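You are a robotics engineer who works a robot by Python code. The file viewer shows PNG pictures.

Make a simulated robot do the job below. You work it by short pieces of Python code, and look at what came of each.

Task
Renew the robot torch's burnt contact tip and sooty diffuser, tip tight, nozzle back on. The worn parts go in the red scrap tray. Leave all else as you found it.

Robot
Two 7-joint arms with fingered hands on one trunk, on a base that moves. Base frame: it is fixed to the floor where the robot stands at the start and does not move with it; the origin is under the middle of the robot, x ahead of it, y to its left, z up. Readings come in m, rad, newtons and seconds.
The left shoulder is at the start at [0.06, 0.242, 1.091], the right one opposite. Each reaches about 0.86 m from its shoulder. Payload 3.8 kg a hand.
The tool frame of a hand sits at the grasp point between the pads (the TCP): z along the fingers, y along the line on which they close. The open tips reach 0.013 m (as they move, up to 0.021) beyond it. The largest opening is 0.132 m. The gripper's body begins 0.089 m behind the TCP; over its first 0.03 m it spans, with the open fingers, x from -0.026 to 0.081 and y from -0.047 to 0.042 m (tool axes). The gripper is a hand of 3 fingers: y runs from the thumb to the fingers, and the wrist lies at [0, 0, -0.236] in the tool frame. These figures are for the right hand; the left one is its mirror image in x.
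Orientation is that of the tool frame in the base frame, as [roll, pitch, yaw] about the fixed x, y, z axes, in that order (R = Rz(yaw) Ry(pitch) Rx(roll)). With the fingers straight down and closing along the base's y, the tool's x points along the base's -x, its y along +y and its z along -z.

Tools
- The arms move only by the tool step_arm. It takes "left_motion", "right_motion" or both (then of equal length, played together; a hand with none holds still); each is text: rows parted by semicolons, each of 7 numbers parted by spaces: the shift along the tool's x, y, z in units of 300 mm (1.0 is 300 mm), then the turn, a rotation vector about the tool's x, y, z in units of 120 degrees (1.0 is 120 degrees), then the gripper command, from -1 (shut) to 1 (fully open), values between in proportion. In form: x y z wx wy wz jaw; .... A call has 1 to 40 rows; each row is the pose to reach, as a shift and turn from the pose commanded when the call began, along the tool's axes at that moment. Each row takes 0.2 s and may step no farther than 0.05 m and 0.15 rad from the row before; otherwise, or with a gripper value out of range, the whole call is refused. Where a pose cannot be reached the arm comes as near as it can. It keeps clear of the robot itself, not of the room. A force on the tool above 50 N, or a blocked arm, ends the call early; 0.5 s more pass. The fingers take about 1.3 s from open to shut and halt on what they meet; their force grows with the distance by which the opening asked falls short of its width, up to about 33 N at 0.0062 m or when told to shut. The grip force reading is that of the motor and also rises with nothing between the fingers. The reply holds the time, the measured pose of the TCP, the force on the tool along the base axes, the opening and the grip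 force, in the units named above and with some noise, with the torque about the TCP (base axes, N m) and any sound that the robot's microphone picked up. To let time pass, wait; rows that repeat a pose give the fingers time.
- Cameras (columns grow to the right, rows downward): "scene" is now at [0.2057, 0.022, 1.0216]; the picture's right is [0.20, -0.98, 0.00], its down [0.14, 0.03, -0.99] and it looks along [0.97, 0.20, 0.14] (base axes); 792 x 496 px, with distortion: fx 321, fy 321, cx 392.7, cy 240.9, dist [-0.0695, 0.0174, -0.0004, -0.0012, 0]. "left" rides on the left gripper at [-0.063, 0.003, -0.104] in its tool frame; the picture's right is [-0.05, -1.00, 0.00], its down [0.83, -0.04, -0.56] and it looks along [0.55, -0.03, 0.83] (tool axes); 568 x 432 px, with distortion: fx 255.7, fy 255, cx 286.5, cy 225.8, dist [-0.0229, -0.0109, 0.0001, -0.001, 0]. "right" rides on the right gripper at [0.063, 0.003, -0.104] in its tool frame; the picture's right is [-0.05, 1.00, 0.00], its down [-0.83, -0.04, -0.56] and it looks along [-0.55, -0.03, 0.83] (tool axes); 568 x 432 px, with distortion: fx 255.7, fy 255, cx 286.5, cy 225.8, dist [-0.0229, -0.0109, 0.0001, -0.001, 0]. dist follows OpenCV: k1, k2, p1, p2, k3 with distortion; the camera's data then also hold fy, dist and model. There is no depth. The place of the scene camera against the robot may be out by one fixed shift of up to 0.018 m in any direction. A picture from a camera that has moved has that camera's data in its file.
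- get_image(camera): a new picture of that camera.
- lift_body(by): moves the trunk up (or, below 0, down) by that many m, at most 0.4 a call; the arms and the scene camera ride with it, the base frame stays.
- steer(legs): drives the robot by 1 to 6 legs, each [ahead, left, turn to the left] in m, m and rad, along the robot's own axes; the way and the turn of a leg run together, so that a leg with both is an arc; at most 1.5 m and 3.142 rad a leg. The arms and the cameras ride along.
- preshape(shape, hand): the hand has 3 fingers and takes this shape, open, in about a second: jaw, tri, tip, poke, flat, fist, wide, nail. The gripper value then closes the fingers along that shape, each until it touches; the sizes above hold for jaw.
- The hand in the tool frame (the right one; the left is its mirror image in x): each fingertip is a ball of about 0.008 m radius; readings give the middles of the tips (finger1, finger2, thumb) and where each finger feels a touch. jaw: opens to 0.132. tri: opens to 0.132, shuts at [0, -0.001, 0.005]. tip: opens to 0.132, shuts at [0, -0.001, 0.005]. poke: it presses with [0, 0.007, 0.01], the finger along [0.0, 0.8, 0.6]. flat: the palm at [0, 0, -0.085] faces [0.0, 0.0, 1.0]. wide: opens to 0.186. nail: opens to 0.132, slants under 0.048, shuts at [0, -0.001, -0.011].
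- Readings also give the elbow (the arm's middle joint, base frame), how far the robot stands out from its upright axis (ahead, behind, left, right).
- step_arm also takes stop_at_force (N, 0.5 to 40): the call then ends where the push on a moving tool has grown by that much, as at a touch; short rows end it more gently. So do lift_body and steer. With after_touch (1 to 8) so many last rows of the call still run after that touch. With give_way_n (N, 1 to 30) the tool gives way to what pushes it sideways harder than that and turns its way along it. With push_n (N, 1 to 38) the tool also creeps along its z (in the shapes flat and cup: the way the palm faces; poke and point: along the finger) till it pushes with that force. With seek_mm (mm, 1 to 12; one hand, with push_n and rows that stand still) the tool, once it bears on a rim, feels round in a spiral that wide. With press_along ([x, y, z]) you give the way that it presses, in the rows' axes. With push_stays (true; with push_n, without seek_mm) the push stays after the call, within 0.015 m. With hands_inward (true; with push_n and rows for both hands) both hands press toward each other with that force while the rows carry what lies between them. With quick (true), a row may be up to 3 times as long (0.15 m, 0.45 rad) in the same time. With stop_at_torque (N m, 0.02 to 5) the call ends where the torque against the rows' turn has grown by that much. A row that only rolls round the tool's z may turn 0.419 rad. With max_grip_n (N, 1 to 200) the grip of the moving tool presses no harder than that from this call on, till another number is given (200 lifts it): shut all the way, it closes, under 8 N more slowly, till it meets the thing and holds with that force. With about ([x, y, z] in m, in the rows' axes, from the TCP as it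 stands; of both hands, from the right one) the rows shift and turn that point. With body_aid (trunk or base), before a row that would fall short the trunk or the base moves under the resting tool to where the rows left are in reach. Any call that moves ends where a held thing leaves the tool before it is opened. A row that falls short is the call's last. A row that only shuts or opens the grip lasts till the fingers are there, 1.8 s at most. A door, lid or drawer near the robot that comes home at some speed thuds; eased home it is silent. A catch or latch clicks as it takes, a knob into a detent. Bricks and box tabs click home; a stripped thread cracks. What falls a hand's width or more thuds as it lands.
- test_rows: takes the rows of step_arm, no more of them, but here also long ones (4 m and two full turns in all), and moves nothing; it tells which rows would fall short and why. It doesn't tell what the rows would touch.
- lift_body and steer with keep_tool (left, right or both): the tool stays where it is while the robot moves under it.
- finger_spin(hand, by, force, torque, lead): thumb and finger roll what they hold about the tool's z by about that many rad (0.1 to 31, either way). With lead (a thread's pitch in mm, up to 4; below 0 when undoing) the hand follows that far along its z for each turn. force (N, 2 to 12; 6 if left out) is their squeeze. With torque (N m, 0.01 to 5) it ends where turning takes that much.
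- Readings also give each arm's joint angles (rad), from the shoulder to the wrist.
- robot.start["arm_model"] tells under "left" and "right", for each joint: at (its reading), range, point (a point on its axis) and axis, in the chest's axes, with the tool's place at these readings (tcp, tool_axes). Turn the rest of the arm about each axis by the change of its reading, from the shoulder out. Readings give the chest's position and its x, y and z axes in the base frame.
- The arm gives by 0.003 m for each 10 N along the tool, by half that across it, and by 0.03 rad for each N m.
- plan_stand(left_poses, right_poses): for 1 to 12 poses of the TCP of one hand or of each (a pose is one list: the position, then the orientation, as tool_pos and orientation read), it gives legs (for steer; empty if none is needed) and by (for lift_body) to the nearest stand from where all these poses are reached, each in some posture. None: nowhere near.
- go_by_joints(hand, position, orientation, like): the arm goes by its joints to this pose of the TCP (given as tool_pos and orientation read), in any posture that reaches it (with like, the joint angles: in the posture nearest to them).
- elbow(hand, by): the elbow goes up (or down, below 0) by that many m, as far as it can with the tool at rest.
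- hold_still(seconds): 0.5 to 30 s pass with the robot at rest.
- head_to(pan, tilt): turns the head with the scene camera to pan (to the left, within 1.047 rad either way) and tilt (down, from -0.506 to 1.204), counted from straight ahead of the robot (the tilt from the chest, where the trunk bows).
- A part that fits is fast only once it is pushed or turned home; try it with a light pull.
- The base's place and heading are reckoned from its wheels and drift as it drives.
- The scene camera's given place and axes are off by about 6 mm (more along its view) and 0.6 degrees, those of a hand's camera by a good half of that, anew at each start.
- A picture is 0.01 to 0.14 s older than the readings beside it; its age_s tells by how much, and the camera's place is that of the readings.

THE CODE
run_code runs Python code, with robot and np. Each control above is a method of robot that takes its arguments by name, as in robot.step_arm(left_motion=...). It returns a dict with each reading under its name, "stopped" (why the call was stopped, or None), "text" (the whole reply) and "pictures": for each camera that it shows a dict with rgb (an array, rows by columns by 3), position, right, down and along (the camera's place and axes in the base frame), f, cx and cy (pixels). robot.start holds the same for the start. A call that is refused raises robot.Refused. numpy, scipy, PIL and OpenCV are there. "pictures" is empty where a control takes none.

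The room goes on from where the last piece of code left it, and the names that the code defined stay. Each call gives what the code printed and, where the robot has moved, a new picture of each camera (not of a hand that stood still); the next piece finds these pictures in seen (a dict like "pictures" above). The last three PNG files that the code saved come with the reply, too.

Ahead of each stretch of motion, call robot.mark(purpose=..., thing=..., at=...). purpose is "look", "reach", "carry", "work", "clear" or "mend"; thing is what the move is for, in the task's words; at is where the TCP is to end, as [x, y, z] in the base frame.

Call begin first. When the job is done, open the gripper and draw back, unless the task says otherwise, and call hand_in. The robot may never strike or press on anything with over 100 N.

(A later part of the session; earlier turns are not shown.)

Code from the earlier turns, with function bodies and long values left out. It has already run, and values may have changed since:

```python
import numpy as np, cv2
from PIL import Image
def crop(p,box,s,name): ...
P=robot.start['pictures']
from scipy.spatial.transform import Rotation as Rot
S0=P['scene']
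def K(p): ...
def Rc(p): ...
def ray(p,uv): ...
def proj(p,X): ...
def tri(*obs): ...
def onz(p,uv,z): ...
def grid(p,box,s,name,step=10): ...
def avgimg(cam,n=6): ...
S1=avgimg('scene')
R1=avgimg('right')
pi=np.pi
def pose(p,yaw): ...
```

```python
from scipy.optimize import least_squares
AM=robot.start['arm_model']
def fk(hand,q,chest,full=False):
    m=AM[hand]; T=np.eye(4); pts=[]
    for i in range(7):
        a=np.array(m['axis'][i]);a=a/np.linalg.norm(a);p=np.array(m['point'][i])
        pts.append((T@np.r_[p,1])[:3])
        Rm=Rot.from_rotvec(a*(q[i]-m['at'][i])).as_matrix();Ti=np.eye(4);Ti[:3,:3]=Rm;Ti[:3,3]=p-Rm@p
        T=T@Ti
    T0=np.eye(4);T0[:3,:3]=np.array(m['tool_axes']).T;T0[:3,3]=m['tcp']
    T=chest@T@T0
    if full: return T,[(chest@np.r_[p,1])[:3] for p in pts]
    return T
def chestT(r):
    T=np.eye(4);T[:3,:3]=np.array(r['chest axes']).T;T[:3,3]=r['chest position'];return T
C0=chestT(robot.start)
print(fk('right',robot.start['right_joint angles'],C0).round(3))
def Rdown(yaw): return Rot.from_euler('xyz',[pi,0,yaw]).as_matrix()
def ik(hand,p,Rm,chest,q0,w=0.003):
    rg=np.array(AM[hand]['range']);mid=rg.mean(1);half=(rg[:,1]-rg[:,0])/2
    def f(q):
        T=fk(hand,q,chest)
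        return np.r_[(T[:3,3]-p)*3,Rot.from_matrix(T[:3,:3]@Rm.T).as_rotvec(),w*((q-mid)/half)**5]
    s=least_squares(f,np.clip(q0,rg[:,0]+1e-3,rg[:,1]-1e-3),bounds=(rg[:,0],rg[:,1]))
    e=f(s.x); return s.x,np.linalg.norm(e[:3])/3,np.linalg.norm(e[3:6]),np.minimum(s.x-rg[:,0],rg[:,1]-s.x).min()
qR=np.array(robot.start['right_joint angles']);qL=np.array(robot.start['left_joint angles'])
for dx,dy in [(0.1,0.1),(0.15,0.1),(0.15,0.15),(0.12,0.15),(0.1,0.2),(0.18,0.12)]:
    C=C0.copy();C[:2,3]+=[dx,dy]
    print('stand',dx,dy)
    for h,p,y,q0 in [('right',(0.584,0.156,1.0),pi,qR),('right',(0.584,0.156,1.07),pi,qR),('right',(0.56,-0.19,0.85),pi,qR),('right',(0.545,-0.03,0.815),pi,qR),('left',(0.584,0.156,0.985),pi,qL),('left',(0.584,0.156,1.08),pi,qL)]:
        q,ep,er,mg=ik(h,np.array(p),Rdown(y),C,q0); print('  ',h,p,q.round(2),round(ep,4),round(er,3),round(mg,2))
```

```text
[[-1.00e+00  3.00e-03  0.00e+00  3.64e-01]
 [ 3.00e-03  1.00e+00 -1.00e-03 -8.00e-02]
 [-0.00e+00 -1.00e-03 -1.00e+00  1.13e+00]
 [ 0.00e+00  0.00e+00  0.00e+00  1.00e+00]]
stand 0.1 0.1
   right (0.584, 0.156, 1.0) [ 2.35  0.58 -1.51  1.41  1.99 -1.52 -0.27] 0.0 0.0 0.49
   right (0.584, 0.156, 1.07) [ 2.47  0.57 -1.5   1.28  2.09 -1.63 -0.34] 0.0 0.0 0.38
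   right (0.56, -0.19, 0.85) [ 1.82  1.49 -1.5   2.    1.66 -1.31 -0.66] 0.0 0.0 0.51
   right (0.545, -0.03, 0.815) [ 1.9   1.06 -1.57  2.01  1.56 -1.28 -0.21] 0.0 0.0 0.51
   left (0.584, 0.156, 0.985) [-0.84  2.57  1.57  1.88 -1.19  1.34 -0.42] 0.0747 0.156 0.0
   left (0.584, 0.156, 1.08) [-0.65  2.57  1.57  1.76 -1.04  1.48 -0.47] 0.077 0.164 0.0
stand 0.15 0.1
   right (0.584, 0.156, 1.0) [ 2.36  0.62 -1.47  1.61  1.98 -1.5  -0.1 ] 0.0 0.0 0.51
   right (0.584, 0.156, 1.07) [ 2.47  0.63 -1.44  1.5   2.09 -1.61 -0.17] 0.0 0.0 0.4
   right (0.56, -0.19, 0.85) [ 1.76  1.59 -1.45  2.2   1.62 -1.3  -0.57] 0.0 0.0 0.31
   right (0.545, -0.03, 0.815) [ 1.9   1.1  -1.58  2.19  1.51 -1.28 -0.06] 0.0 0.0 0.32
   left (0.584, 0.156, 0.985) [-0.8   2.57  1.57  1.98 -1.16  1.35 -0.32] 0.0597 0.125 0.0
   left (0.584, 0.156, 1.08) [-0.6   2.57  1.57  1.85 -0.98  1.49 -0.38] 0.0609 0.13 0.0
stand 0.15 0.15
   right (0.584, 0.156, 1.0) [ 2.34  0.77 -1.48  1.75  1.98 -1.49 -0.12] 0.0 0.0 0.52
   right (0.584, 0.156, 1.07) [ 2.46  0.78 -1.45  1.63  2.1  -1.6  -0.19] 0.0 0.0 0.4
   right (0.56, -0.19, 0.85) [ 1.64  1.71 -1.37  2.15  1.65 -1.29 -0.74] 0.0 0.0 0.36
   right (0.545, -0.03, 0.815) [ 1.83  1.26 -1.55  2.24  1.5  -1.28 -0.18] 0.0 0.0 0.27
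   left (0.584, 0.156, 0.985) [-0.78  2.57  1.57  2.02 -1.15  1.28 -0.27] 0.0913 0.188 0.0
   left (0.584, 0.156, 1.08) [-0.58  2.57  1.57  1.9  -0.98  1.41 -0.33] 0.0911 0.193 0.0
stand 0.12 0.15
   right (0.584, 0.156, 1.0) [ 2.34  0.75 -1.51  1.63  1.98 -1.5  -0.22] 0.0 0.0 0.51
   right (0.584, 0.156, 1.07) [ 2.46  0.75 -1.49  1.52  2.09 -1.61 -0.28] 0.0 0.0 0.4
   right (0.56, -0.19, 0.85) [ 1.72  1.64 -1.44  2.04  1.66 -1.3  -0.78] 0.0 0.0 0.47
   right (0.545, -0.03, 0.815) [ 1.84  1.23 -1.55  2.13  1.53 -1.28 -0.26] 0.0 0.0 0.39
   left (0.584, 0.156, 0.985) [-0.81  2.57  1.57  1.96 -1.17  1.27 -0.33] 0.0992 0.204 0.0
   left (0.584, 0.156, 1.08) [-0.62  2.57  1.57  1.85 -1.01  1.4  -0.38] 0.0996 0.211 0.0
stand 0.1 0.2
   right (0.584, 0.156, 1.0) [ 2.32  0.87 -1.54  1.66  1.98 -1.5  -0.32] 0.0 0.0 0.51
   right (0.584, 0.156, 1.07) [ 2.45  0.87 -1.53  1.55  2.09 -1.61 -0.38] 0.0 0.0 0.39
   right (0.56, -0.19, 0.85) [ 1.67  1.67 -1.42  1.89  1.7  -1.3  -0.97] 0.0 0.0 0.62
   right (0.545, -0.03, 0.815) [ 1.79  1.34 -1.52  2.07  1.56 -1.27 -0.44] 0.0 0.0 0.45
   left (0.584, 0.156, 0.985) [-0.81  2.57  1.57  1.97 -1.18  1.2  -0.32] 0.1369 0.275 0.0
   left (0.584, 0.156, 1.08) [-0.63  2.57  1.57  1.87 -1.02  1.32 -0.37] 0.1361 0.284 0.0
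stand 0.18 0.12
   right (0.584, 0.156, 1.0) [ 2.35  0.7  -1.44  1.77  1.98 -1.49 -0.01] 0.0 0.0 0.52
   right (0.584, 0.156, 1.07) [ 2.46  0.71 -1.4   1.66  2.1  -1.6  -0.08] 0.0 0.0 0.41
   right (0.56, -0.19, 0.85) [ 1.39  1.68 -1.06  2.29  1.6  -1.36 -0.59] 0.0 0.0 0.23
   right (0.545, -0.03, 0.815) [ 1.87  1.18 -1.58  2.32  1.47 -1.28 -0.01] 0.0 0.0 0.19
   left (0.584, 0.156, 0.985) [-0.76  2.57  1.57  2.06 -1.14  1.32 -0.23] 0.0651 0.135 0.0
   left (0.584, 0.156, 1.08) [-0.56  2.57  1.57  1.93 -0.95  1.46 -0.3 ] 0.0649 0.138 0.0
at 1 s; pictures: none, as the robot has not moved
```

```python
rng=np.random.default_rng(0)
def allik(hand,p,Rm,C,n=14):
    rg=np.array(AM[hand]['range']);out=[]
    for i in range(n):
        q,ep,er,mg=ik(hand,np.array(p),Rm,C,rng.uniform(rg[:,0],rg[:,1]))
        if ep<0.002 and er<0.01 and not any(np.abs(q-o[0]).max()<0.3 for o in out): out.append((q,mg))
    return out
for dx,dy in [(0.12,0.0),(0.12,0.1)]:
  C=C0.copy();C[:2,3]+=[dx,dy]
  for y in [pi,pi/2,0,-pi/2]:
    for q,mg in allik('left',(0.584,0.156,1.0),Rdown(y),C):
        T,pts=fk('left',q,C,True)
        print(dx,dy,round(y,2),q.round(2),round(mg,2),'elbow',pts[3].round(2))
```

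```text
0.12 0.0 3.14 [ 2.43  1.21 -1.73  1.9   2.02 -1.43  2.67] 0.33 elbow [0.43 0.41 1.27]
0.12 0.0 3.14 [ 2.32  1.21 -1.59  1.9  -1.16  1.5  -0.44] 0.51 elbow [0.43 0.41 1.25]
0.12 0.0 3.14 [ 2.87 -0.4   2.37  1.88 -1.96 -1.48  0.83] 0.0 elbow [ 0.35 -0.02  1.25]
0.12 0.0 3.14 [ 2.87 -0.4   2.36  1.88  1.18  1.48 -2.31] 0.0 elbow [ 0.35 -0.02  1.25]
0.12 0.0 1.57 [ 2.87 -0.4   2.36  1.88  1.18  1.48  2.4 ] 0.0 elbow [ 0.35 -0.03  1.25]
0.12 0.0 1.57 [ 2.3   1.21 -1.56  1.9   1.97 -1.51  1.14] 0.5 elbow [0.43 0.41 1.24]
0.12 0.0 1.57 [ 2.31  1.21 -1.58  1.9  -1.17  1.5  -2.01] 0.5 elbow [0.43 0.41 1.24]
0.12 0.0 0 [ 2.87 -0.4   2.36  1.88  1.18  1.48  0.83] 0.0 elbow [ 0.35 -0.03  1.25]
0.12 0.0 0 [ 2.3   1.21 -1.56  1.9   1.97 -1.51 -0.43] 0.5 elbow [0.43 0.42 1.24]
0.12 0.0 0 [ 2.45  1.2  -1.76  1.89 -1.11  1.42  2.67] 0.34 elbow [0.42 0.41 1.27]
0.12 0.0 -1.57 [ 2.87 -0.4   2.36  1.88  1.18  1.48 -0.74] 0.0 elbow [ 0.35 -0.03  1.25]
0.12 0.0 -1.57 [ 2.29  1.21 -1.55  1.9   1.97 -1.52 -2.  ] 0.49 elbow [0.44 0.42 1.24]
0.12 0.0 -1.57 [ 2.32  1.21 -1.59  1.9  -1.16  1.5   1.13] 0.51 elbow [0.43 0.41 1.25]
0.12 0.0 -1.57 [ 2.87 -0.4   2.36  1.88 -1.96 -1.48  2.4 ] 0.0 elbow [ 0.35 -0.03  1.25]
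0.12 0.1 3.14 [ 2.35  0.93 -1.56  1.76 -1.14  1.47 -0.29] 0.53 elbow [0.47 0.43 1.25]
0.12 0.1 3.14 [ 2.53  0.91 -1.8   1.76  2.13 -1.33  2.78] 0.22 elbow [0.46 0.42 1.29]
0.12 0.1 1.57 [ 2.32  0.93 -1.52  1.76  1.98 -1.5   1.3 ] 0.51 elbow [0.48 0.44 1.25]
0.12 0.1 1.57 [ 2.35  0.93 -1.55  1.76 -1.15  1.48 -1.85] 0.53 elbow [0.48 0.43 1.25]
0.12 0.1 0 [ 2.32  0.93 -1.52  1.76  1.98 -1.5  -0.27] 0.51 elbow [0.48 0.44 1.25]
0.12 0.1 0 [ 2.56  0.91 -1.85  1.76 -0.99  1.3   2.76] 0.24 elbow [0.45 0.42 1.3 ]
0.12 0.1 -1.57 [ 2.35  0.93 -1.56  1.76 -1.14  1.47  1.29] 0.53 elbow [0.47 0.43 1.25]
0.12 0.1 -1.57 [ 2.32  0.93 -1.52  1.76  1.98 -1.5  -1.84] 0.51 elbow [0.48 0.44 1.25]
at 1 s; pictures: none, as the robot has not moved
```

```python
L0=P['left']
print('toes',onz(L0,(322,131),0.03),onz(L0,(364,133),0.03))
C=C0.copy();C[:2,3]+=[0.14,0.07]
for h,p,y,q0 in [('right',(0.584,0.156,0.98),pi+.35,qR),('right',(0.584,0.156,1.07),pi+.35,qR),('right',(0.56,-0.19,0.85),pi,qR),('right',(0.545,-0.057,0.815),pi,qR),('right',(0.545,-0.003,0.815),pi,qR)]:
    q,ep,er,mg=ik(h,np.array(p),Rdown(y),C,q0); print('  ',h,p,q.round(2),round(ep,4),round(er,3),round(mg,2),fk(h,q,C,True)[1][3].round(2))
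for y in [pi+.35,pi,pi/2+.35,pi/2]:
    q,ep,er,mg=ik('left',np.array((0.584,0.156,1.08)),Rdown(y),C,np.array([2.35,0.93,-1.56,1.76,-1.14,1.47,-0.29+(y-pi)]))
    print(y,q.round(2),ep,mg)
q,ep,er,mg=ik('left',np.array((0.584,0.156,1.08)),Rdown(pi+.35),C,np.array([2.35,0.93,-1.56,1.76,-1.14,1.47,0]))
for t in np.linspace(0,1,9):
    T,pts=fk('left',qL+(q-qL)*t,C,True);print(T[:3,3].round(3),T[:3,2].round(2),pts[3].round(2))
```

```text
toes [0.1032 0.1074 0.03  ] [ 0.1053 -0.0962  0.03  ]
   right (0.584, 0.156, 0.98) [ 2.34  0.52 -1.48  1.5   1.95 -1.48 -0.47] 0.0 0.0 0.52 [ 0.52 -0.14  1.23]
   right (0.584, 0.156, 1.07) [ 2.48  0.53 -1.44  1.36  2.09 -1.62 -0.55] 0.0 0.0 0.39 [ 0.5  -0.13  1.28]
   right (0.56, -0.19, 0.85) [ 1.83  1.49 -1.5   2.17  1.62 -1.31 -0.49] 0.0 0.0 0.34 [ 0.4  -0.43  1.16]
   right (0.545, -0.057, 0.815) [ 1.9   1.08 -1.58  2.15  1.52 -1.28 -0.08] 0.0 0.0 0.36 [ 0.49 -0.34  1.14]
   right (0.545, -0.003, 0.815) [ 1.95  0.91 -1.59  2.07  1.54 -1.28  0.01] 0.0 0.0 0.44 [ 0.52 -0.29  1.14]
3.491592653589793 [ 2.49  1.04 -1.53  1.76 -1.01  1.61  0.02] 1.0163043770127726e-06 0.39690213960557075
3.141592653589793 [ 2.49  1.04 -1.53  1.76 -1.01  1.61 -0.33] 1.0164771065715176e-06 0.3968613864474724
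1.9207963267948966 [ 2.49  1.04 -1.53  1.76 -1.01  1.61 -1.55] 1.0220582715129213e-06 0.39637149049077225
1.5707963267948966 [ 2.48  1.04 -1.52  1.76 -1.01  1.61 -1.9 ] 1.0534918872827045e-06 0.3934145338201016
[0.47  0.36  1.193] [-0. -0. -1.] [0.25 0.54 1.32]
[0.482 0.4   1.184] [ 0.06 -0.16 -0.98] [0.24 0.57 1.28]
[0.502 0.415 1.161] [ 0.08 -0.31 -0.95] [0.25 0.6  1.23]
[0.529 0.402 1.134] [ 0.06 -0.43 -0.9 ] [0.28 0.61 1.19]
[0.556 0.361 1.113] [-0.   -0.48 -0.88] [0.33 0.6  1.17]
[0.576 0.303 1.098] [-0.08 -0.47 -0.88] [0.38 0.58 1.17]
[0.584 0.241 1.089] [-0.12 -0.37 -0.92] [0.43 0.54 1.19]
[0.584 0.188 1.083] [-0.1  -0.21 -0.97] [0.46 0.49 1.23]
[0.584 0.156 1.08 ] [-0.  0. -1.] [0.46 0.43 1.29]
at 1 s; pictures: none, as the robot has not moved
```

```python
def show(r,hands=('left','right')):
    print('t',r['time_s'],'stopped:',r['stopped'])
    for h in hands:
        print(h,'pos',r[h+'_tool_pos'],'ori',r[h+'_orientation'],'F',r[h+'_force'],'T',r[h+'_torque'],'w',r[h+'_grip_width'],'ff',r[h+'_finger_force'],'q',r[h+'_joint angles'])
    known=('time_s','left_','right_','trunk','robot x','stands','chest','head')
    for l in r['text'].split('\n'):
        if not l.startswith(known) or 'touch' in l: print('  >',l)
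    print('chest',r['chest position'],'base',r['robot x, y, heading'])
robot.mark(purpose="reach", thing="torch nozzle", at=[0.469,0.361,1.1935])
r=robot.steer(legs=[[0.14,0.07,0.0]]); show(r)
r=robot.head_to(pan=0.15,tilt=0.25); show(r)
S2=avgimg('scene'); R2=avgimg('right')
print({a:b for a,b in S2.items() if a!='rgb'})
print(proj(S2,(0.584,0.156,1.019)),proj(R2,(0.584,0.156,1.019)))
```

```text
t 3.4 stopped: None
left pos [0.4723, 0.3583, 1.1939] ori [-3.141, -0.001, 3.139] F [-0.7, 0.6, -0.7] T [0.02, -0.03, -0.03] w 0.1319 ff 0.1 q [0.424, 2.328, 0.658, 1.785, -0.67, 1.871, -0.826]
right pos [0.5056, -0.0103, 1.129] ori [3.14, -0.003, 3.138] F [0.2, 0.0, 0.0] T [0.03, -0.04, 0.01] w 0.1318 ff 0.1 q [2.183, 0.918, -0.831, 1.897, 2.1, -2.011, 0.096]
chest [0.1762, 0.0681, 1.1016] base [0.1411, 0.0691, 0.001]
t 4.5 stopped: None
left pos [0.4726, 0.3607, 1.1927] ori [-3.141, -0.001, 3.139] F [0.0, 0.2, -0.8] T [-0.02, 0.04, -0.04] w 0.1319 ff 0.1 q [0.424, 2.328, 0.658, 1.785, -0.67, 1.871, -0.826]
right pos [0.506, -0.0097, 1.1302] ori [3.14, -0.003, 3.138] F [0.3, 0.0, -0.4] T [-0.02, 0.02, 0.02] w 0.1318 ff 0.1 q [2.183, 0.918, -0.831, 1.897, 2.1, -2.011, 0.096]
chest [0.1767, 0.0684, 1.1016] base [0.1413, 0.0692, 0.001]
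{'position': array([0.3566, 0.0863, 0.9768]), 'right': array([ 0.1478, -0.989 ,  0.    ]), 'down': array([-0.2449, -0.0366, -0.9689]), 'along': array([ 0.9582,  0.1432, -0.2476]), 'f': 321.0, 'cx': 392.7, 'cy': 240.9, 'fy': 321.0, 'dist': array([-0.0695,  0.0174, -0.0004, -0.0012,  0.    ]), 'model': 'radial', 'age_s': 0.053}
[341.2194237   96.65277418] [456.22209123 215.84268549]
at 4 s; pictures: scene, right, left
```

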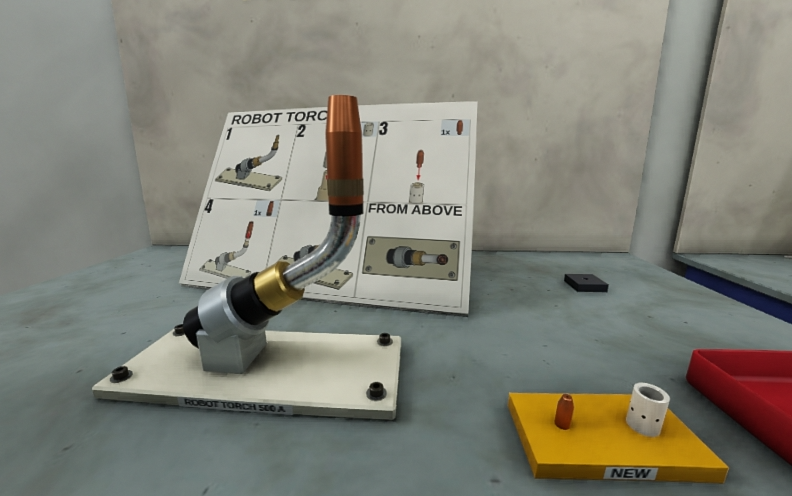

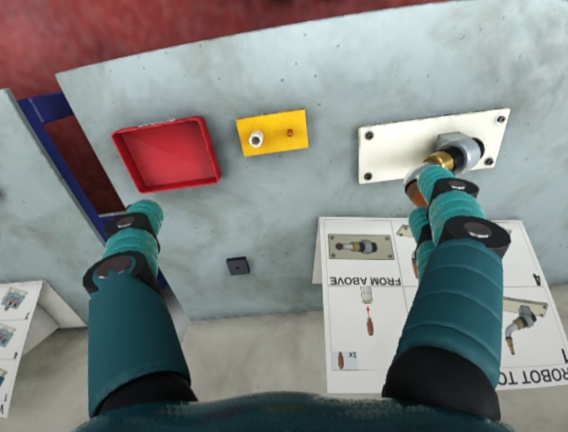

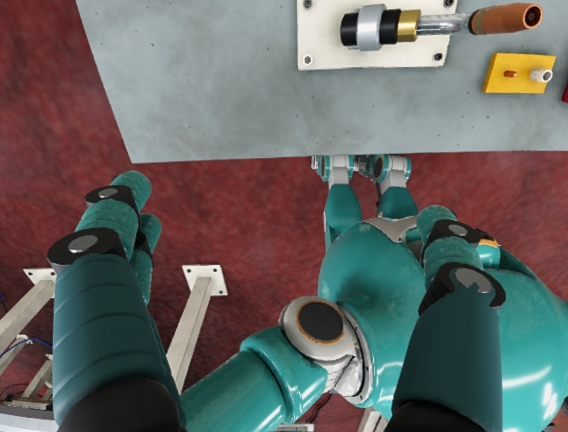

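```python
S2=avgimg('scene'); L2=avgimg('left'); R2=avgimg('right')
grid(S2,(290,85,400,230),7,'a.png')
grid(L2,(420,0,568,105),9,'b.png')
grid(S2,(495,365,740,490),5.5,'c.png')
```

```text
at 4 s; pictures: a.png, b.png, c.png
```

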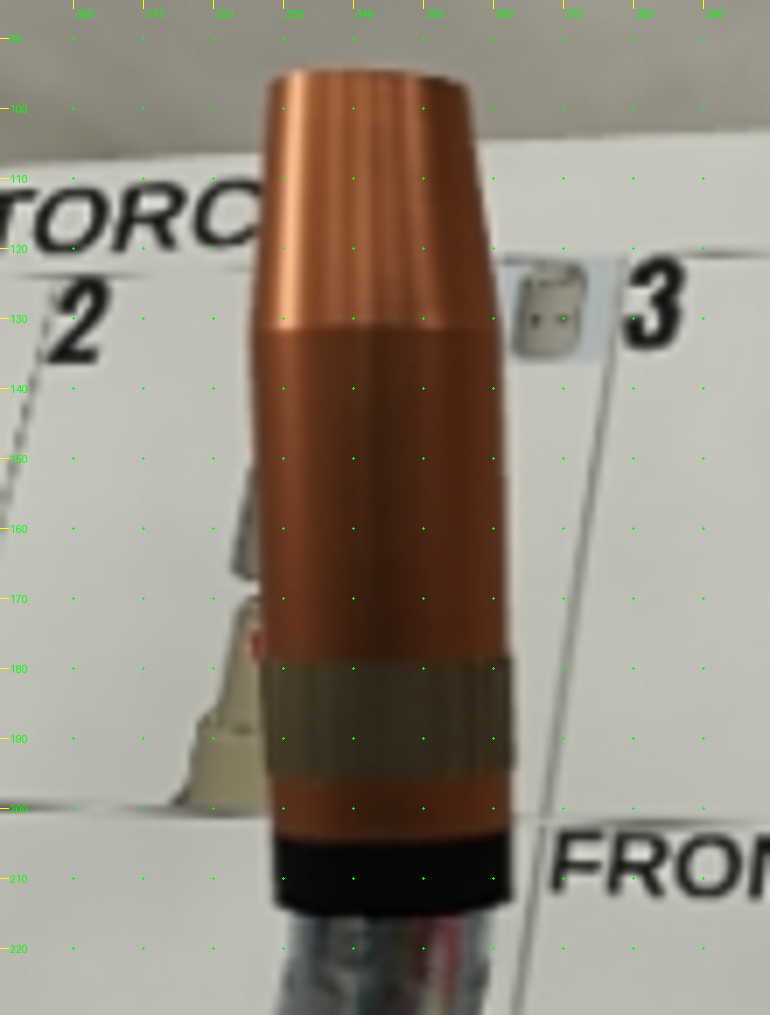

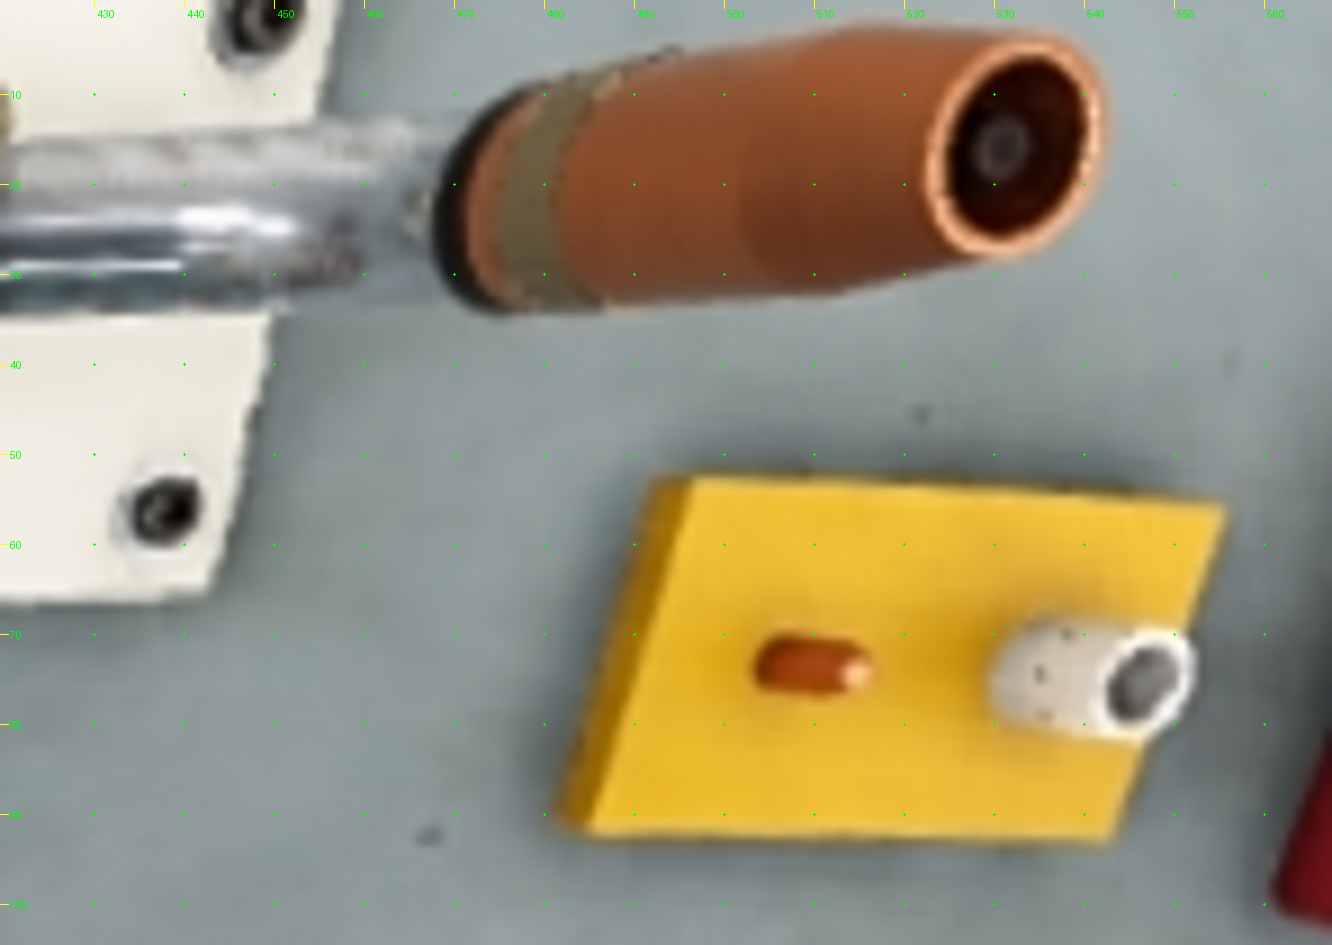

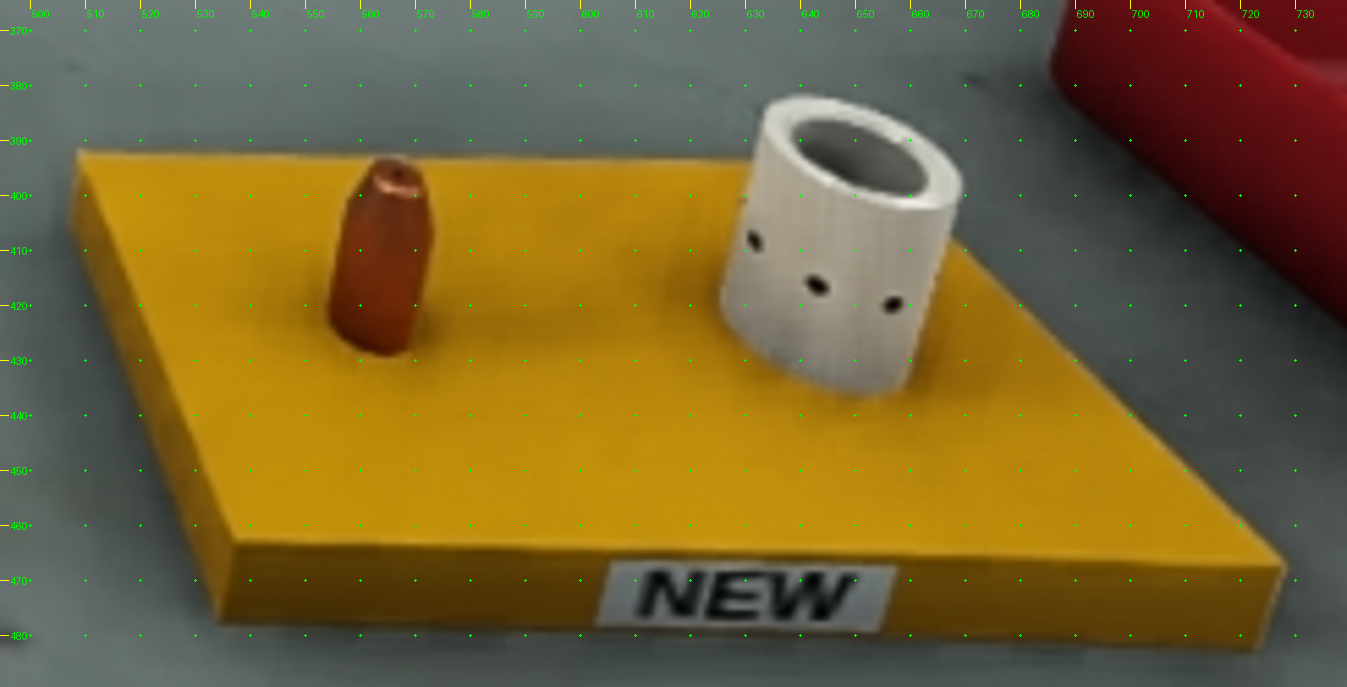

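```python
print('noz top',tri((S2,(342.3,97)),(L2,(532.3,15.7))))
print('noz top',tri((S2,(342.3,97)),(S1,(239.8,36)),(S0,(347.3,288.6))))
print('diff top',tri((S2,(651,392.5)),(L2,(546.6,75.4))))
print('tip top',tri((S2,(566.8,396.8)),(L2,(514.6,74.2))))
grid(R2,(225,100,325,165),12,'a.png')
def diam(p,X,ul,ur):
    o,d1=ray(p,ul);o,d2=ray(p,ur);D=np.linalg.norm(np.array(X)-o);return 2*D*np.sin(np.arccos(d1@d2)/2)
print(diam(S2,(0.584,0.156,0.98),(326.3,150),(361.8,150)),diam(S2,(0.584,0.156,1.02),(328,97),(356.4,97)))
def zat(p,uv,xy):
    o,d=ray(p,uv);t=((np.array(xy)-o[:2])@d[:2])/(d[:2]@d[:2]);X=o+t*d;return X.round(4)
for v in [(342.3,97),(343.3,132),(345,178),(345.3,194),(345.6,203),(345.7,213.5)]: print(zat(S2,v,(0.584,0.156)))
```

```text
noz top (array([0.5857, 0.1528, 1.0213]), [array([ 4.1, -3.6]), array([-4.8,  0.1])])
noz top (array([0.5854, 0.1564, 1.0189]), [array([-1. ,  0.1]), array([-0.1, -0.4]), array([0.7, 0.2])])
diff top (array([ 0.5454, -0.0572,  0.8356]), [array([ 5.3, -2.8]), array([-2.5, -0.5])])
tip top (array([ 0.5397, -0.0023,  0.8325]), [array([ 4.5, -2.9]), array([-2.5, -0. ])])
0.024953428403067173 0.019372295082947168
[0.5842 0.1553 1.0188]
[0.5842 0.1553 0.9956]
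[0.5842 0.1552 0.9636]
[0.5842 0.1553 0.9521]
[0.5842 0.1553 0.9454]
[0.5841 0.1555 0.9376]
at 4 s; pictures: a.png
```

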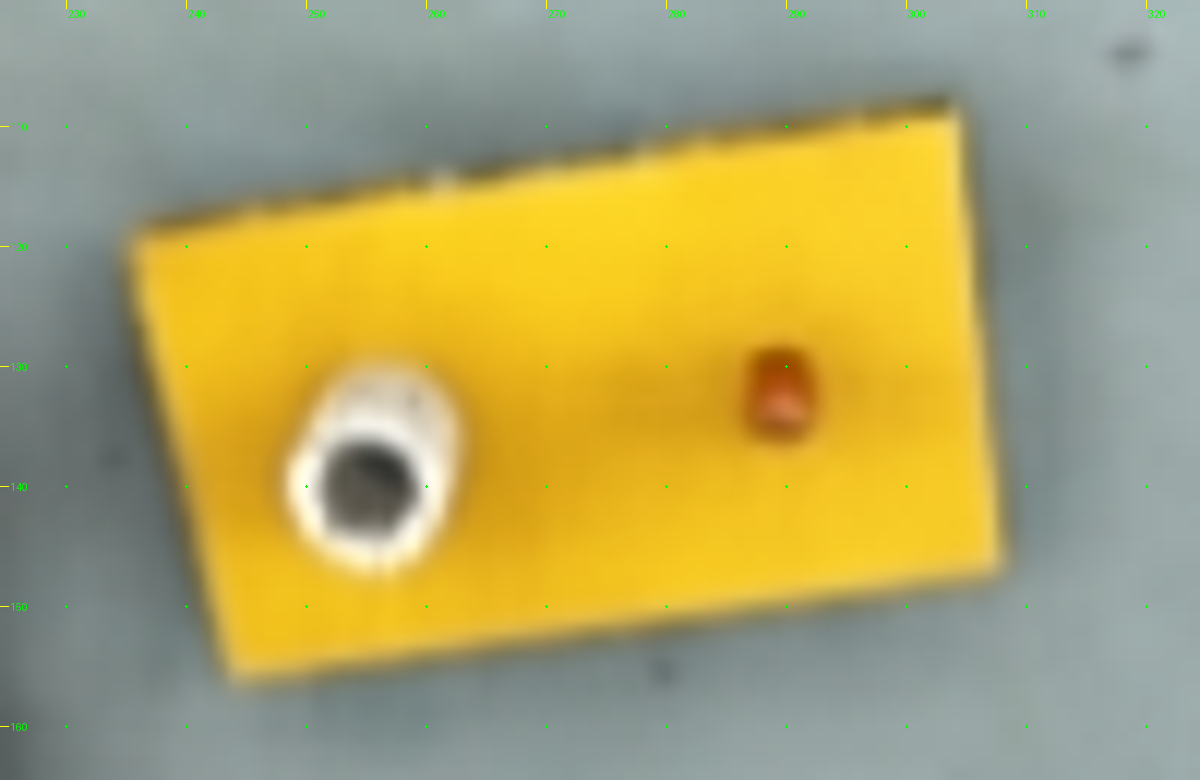

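```python
C=chestT(r)
yL=1.5*pi
q,ep,er,mg=ik('left',np.array((0.585,0.153,1.07)),Rdown(yL),C,np.array([2.35,0.93,-1.56,1.76,-1.14,1.47,1.2]))
print(q.round(2),ep,mg)
robot.mark(purpose="reach", thing="torch nozzle", at=[0.585,0.153,1.07])
r=robot.go_by_joints(hand='left',position=[0.585,0.153,1.07],orientation=[pi,0,-pi/2],like=[float(x) for x in q]); show(r)
```

```text
[ 2.47  1.04 -1.53  1.79 -1.03  1.59  1.25] 8.971084805936056e-07 0.4170688203011206
Traceback (most recent call last):
  File "code12", line 7, in <module>
    r=robot.go_by_joints(hand='left',position=[0.585,0.153,1.07],orientation=[pi,0,-pi/2],like=[float(x) for x in q]); show(r)
Refused: it found no way there; nothing moved
at 4 s; pictures: scene
```

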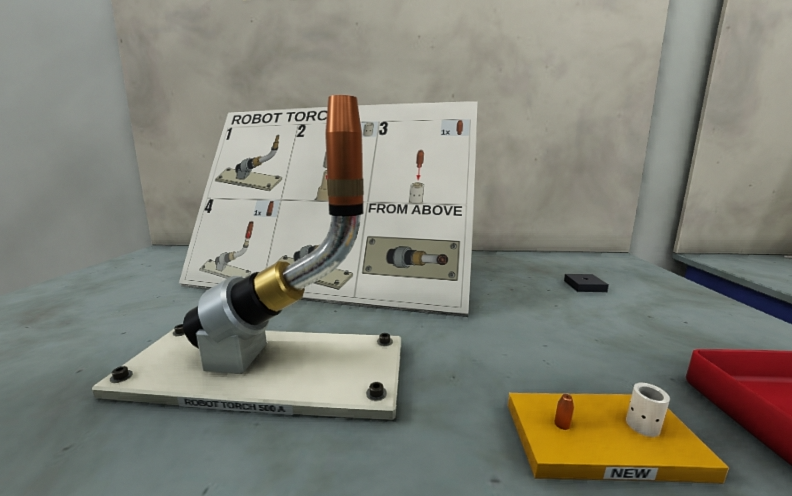

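```python
from scipy.spatial.transform import Slerp
from scipy.interpolate import CubicSpline, PchipInterpolator
last=r
def cur(h,r=None):
    r=r or last
    return np.array(r[h+'_tool_pos']),Rot.from_euler('xyz',r[h+'_orientation']).as_matrix()
def fmt(rows): return '; '.join(' '.join('%.5f'%v for v in row) for row in rows)
def torow(p0,R0_,p,Rm,g):
    return list(R0_.T@(np.array(p)-p0)/0.3)+list(Rot.from_matrix(R0_.T@Rm).as_rotvec()/(2*pi/3))+[g]
p0,Rr=cur('left')
for tgt,y in [((0.585,0.153,1.07),yL),((0.585,0.153,1.07),pi),((0.585,0.26,1.09),yL)]:
    print(robot.test_rows(left_motion=fmt([torow(p0,Rr,tgt,Rdown(y),1)]))['text'])
```

```text
left hand would fall short: row 1 (row 1: joint 2 at its end (1 is at the shoulder); short by 0.089 m and 0.524 rad; another posture of the arm reaches the last pose; with body_aid the robot looks for a place from which the rows are in reach)
left fingertips at the last pose, as now bent (base frame): [[0.511, 0.164, 1.066], [0.511, 0.14, 1.066], [0.66, 0.152, 1.067]]
left hand would fall short: row 1 (row 1: joint 2 at its end (1 is at the shoulder); short by 0.089 m and 0.0 rad; another posture of the arm reaches the last pose; with body_aid the robot looks for a place from which the rows are in reach)
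left fingertips at the last pose, as now bent (base frame): [[0.597, 0.226, 1.066], [0.573, 0.226, 1.066], [0.585, 0.077, 1.067]]
every row is in reach
left fingertips at the last pose, as now bent (base frame): [[0.51, 0.271, 1.086], [0.51, 0.247, 1.086], [0.659, 0.259, 1.087]]
at 4 s; pictures: scene
```

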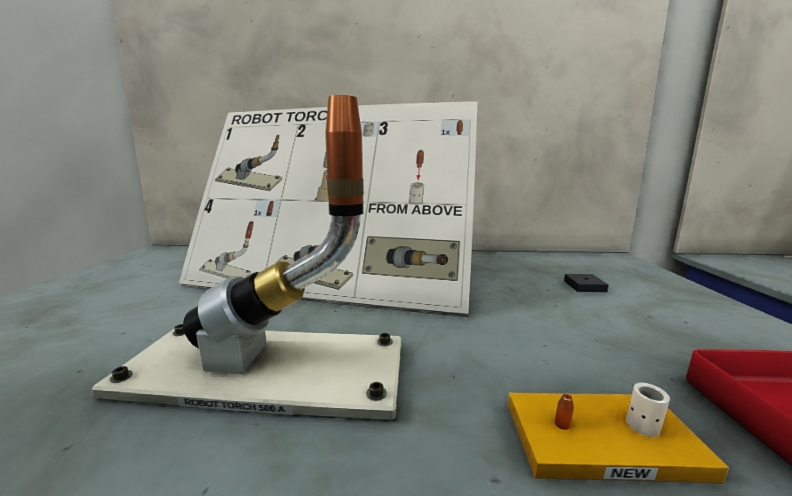

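```python
for tgt in [(0.585,0.20,1.085),(0.585,0.24,1.10),(0.57,0.29,1.12)]:
    q,ep,er,mg=ik('left',np.array(tgt),Rdown(yL),C,np.array([2.35,0.93,-1.56,1.76,-1.14,1.47,1.2]))
    robot.mark(purpose="reach", thing="torch nozzle", at=list(tgt))
    try:
        r=robot.go_by_joints(hand='left',position=list(tgt),orientation=[pi,0,-pi/2],like=[float(x) for x in q]); last=r; print(tgt); show(r); break
    except robot.Refused as e: print(tgt,e)
```

```text
(0.585, 0.2, 1.085)
t 10.0 stopped: None
left pos [0.5849, 0.2006, 1.0847] ori [-3.137, 0.0, -1.569] F [0.3, -0.1, 0.1] T [0.0, -0.04, -0.02] w 0.1319 ff 0.0 q [2.436, 1.164, -1.471, 1.817, -1.038, 1.669, 1.189]
right pos [0.5059, -0.0096, 1.1303] ori [3.14, -0.003, 3.14] F [0.0, -0.7, -0.2] T [0.01, 0.03, -0.03] w 0.1318 ff 0.1 q [2.182, 0.918, -0.831, 1.899, 2.1, -2.009, 0.094]
chest [0.1765, 0.0684, 1.1021] base [0.1413, 0.0692, 0.001]
at 10 s; pictures: scene, left
```

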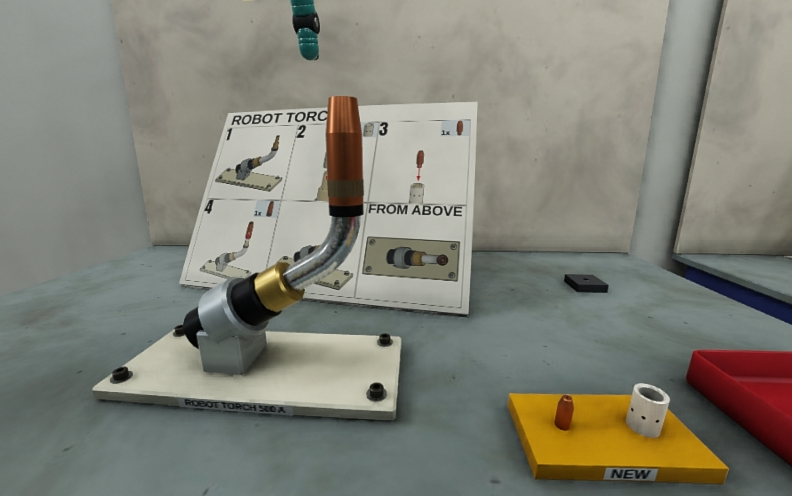

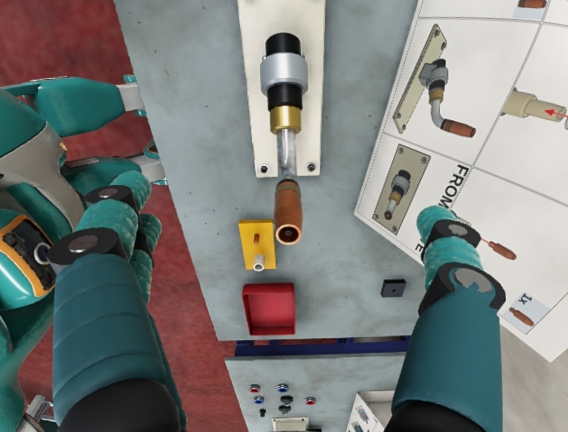

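```python
S3=avgimg('scene'); L3=avgimg('left')
grid(L3,(230,155,330,280),9,'a.png')
grid(S3,(280,0,380,110),9,'b.png')
im=Image.fromarray(L3['rgb']).crop((380,0,568,200)).resize((188*6,1200),Image.BICUBIC).rotate(-90+10,expand=True);im.save('c.png')
def tips(r,h):
    p,Rm=cur(h,r);return np.array([p+Rm@np.array(t) for t in r[h+'_fingertips']])
print(tips(last,'left'),proj(S3,tips(last,'left')),proj(L3,tips(last,'left')))
```

```text
[[0.51050017 0.21186637 1.08005835]
 [0.51114112 0.18906749 1.08006111]
 [0.65931765 0.20063368 1.08104173]] [[174.35828719 -63.82355777]
 [219.27366331 -69.09531804]
 [316.58512871  42.04736623]] [[123.17049488 182.83712152]
 [137.6086611  224.0295604 ]
 [431.48436372 218.1811054 ]]
at 10 s; pictures: a.png, b.png, c.png
```

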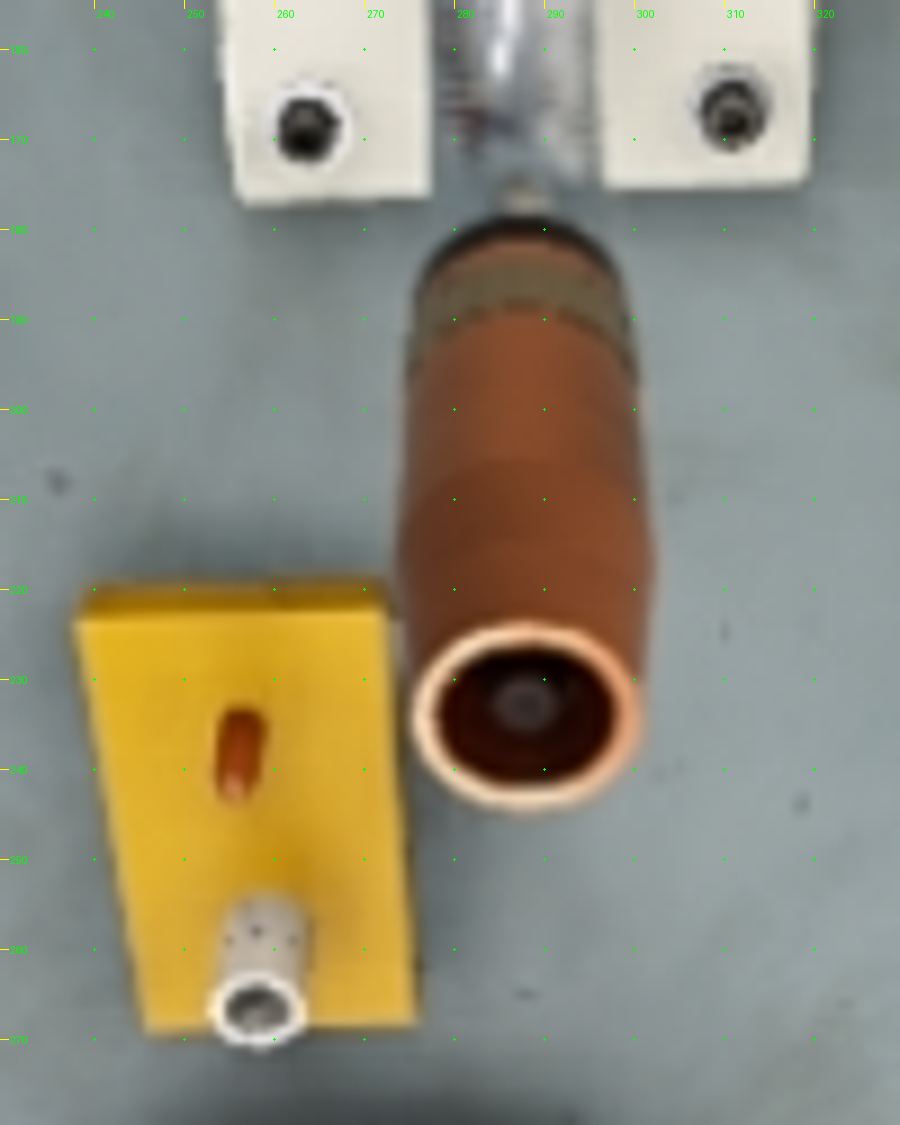

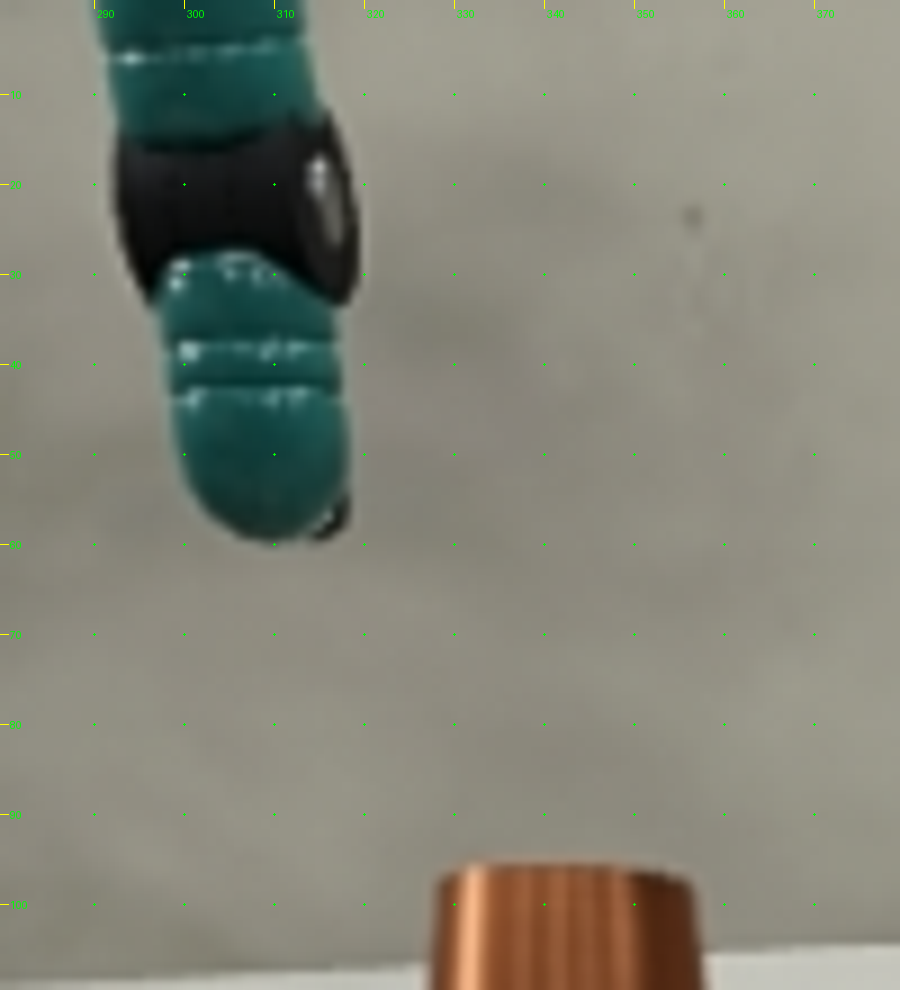

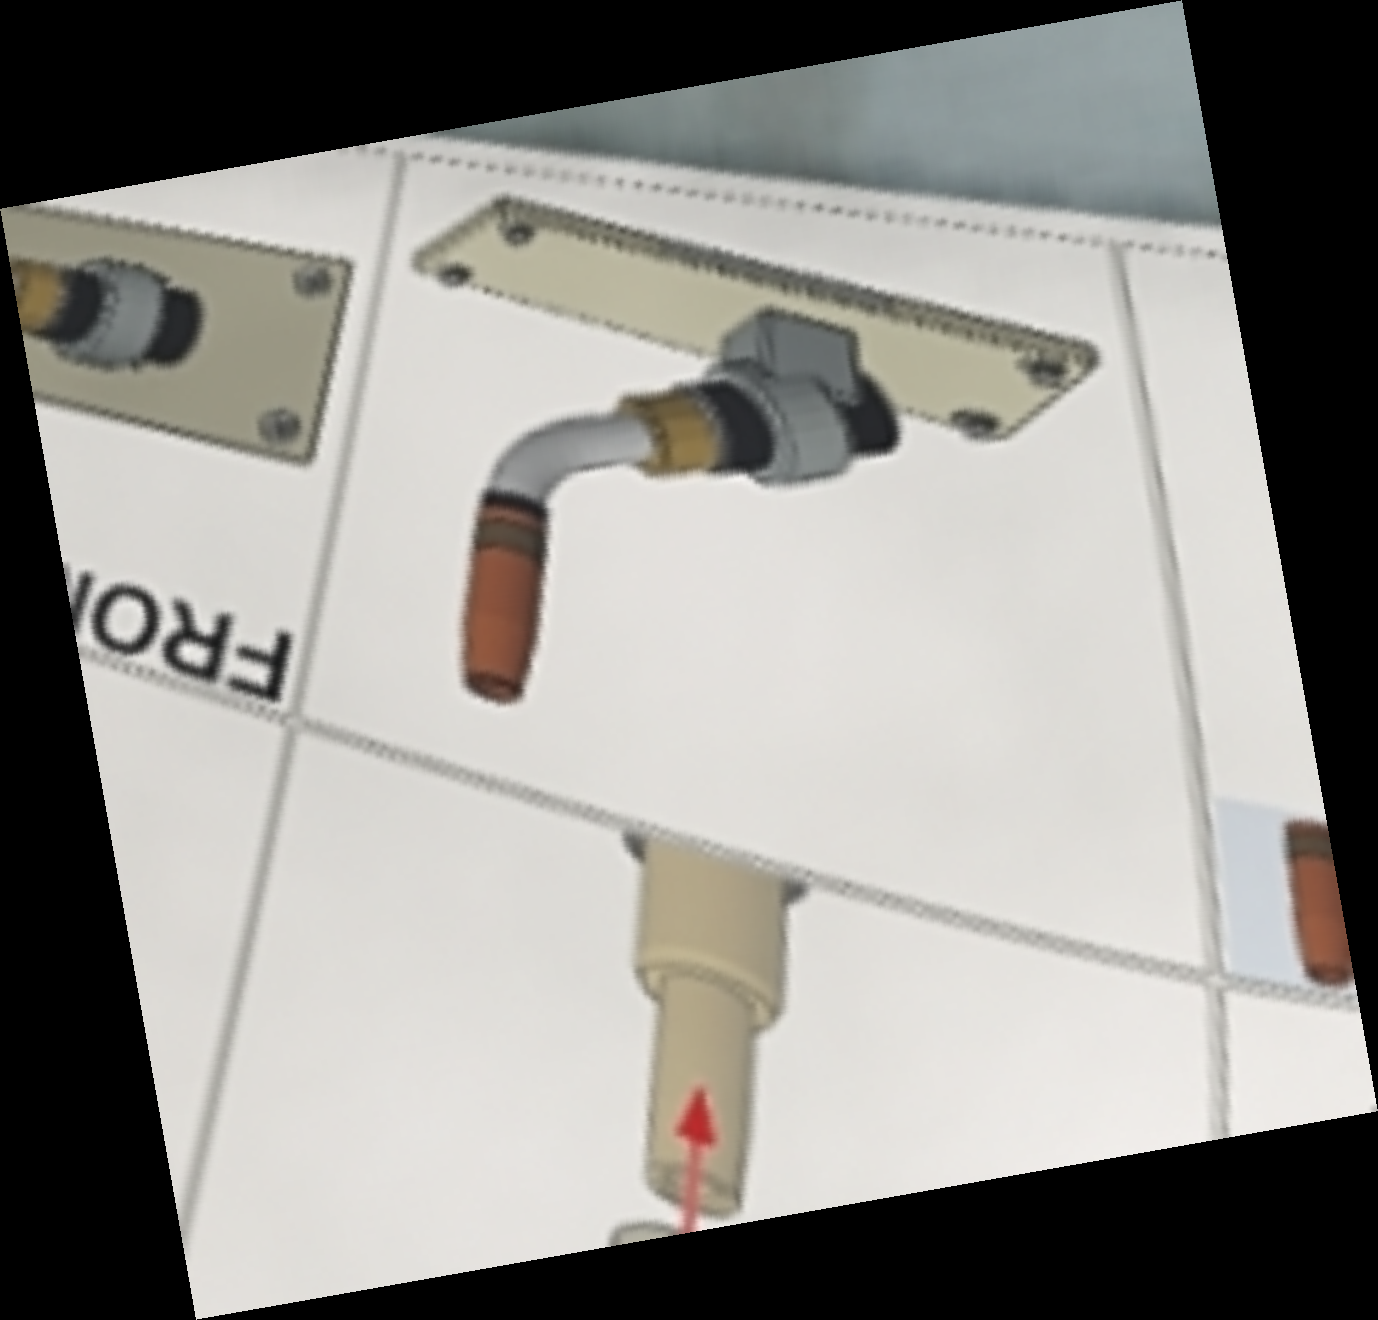

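```python
from PIL import ImageDraw
def overlay(p,box,s,name,pts=(),rad=None,step=10):
    grid(p,box,s,name,step); im=Image.open(name); d=ImageDraw.Draw(im)
    for X in pts:
        X=np.array(X);u=proj(p,X)
        if rad:
            v=X-p['position'];D=np.linalg.norm(v);v/=D;a=np.cross(v,[0.3,0.2,1]);a/=np.linalg.norm(a);b=np.cross(v,a)
            c=proj(p,[X+rad*(np.cos(t)*a+np.sin(t)*b) for t in np.linspace(0,2*pi,40)])
            d.line([tuple((w-box[:2]+.5)*s) for w in c],fill=(255,0,255))
        w=(u-box[:2]+.5)*s; d.ellipse([w[0]-2,w[1]-2,w[0]+2,w[1]+2],fill=(255,0,255))
    im.save(name)
overlay(L3,(70,155,190,280),7,'a.png',tips(last,'left'),0.008)
overlay(L3,(390,180,500,290),7,'b.png',tips(last,'left'),0.008)
R3=avgimg('right')
overlay(R3,(90,150,500,290),3.6,'c.png',tips(last,'right'),0.008,20)
```

```text
at 10 s; pictures: a.png, b.png, c.png
```

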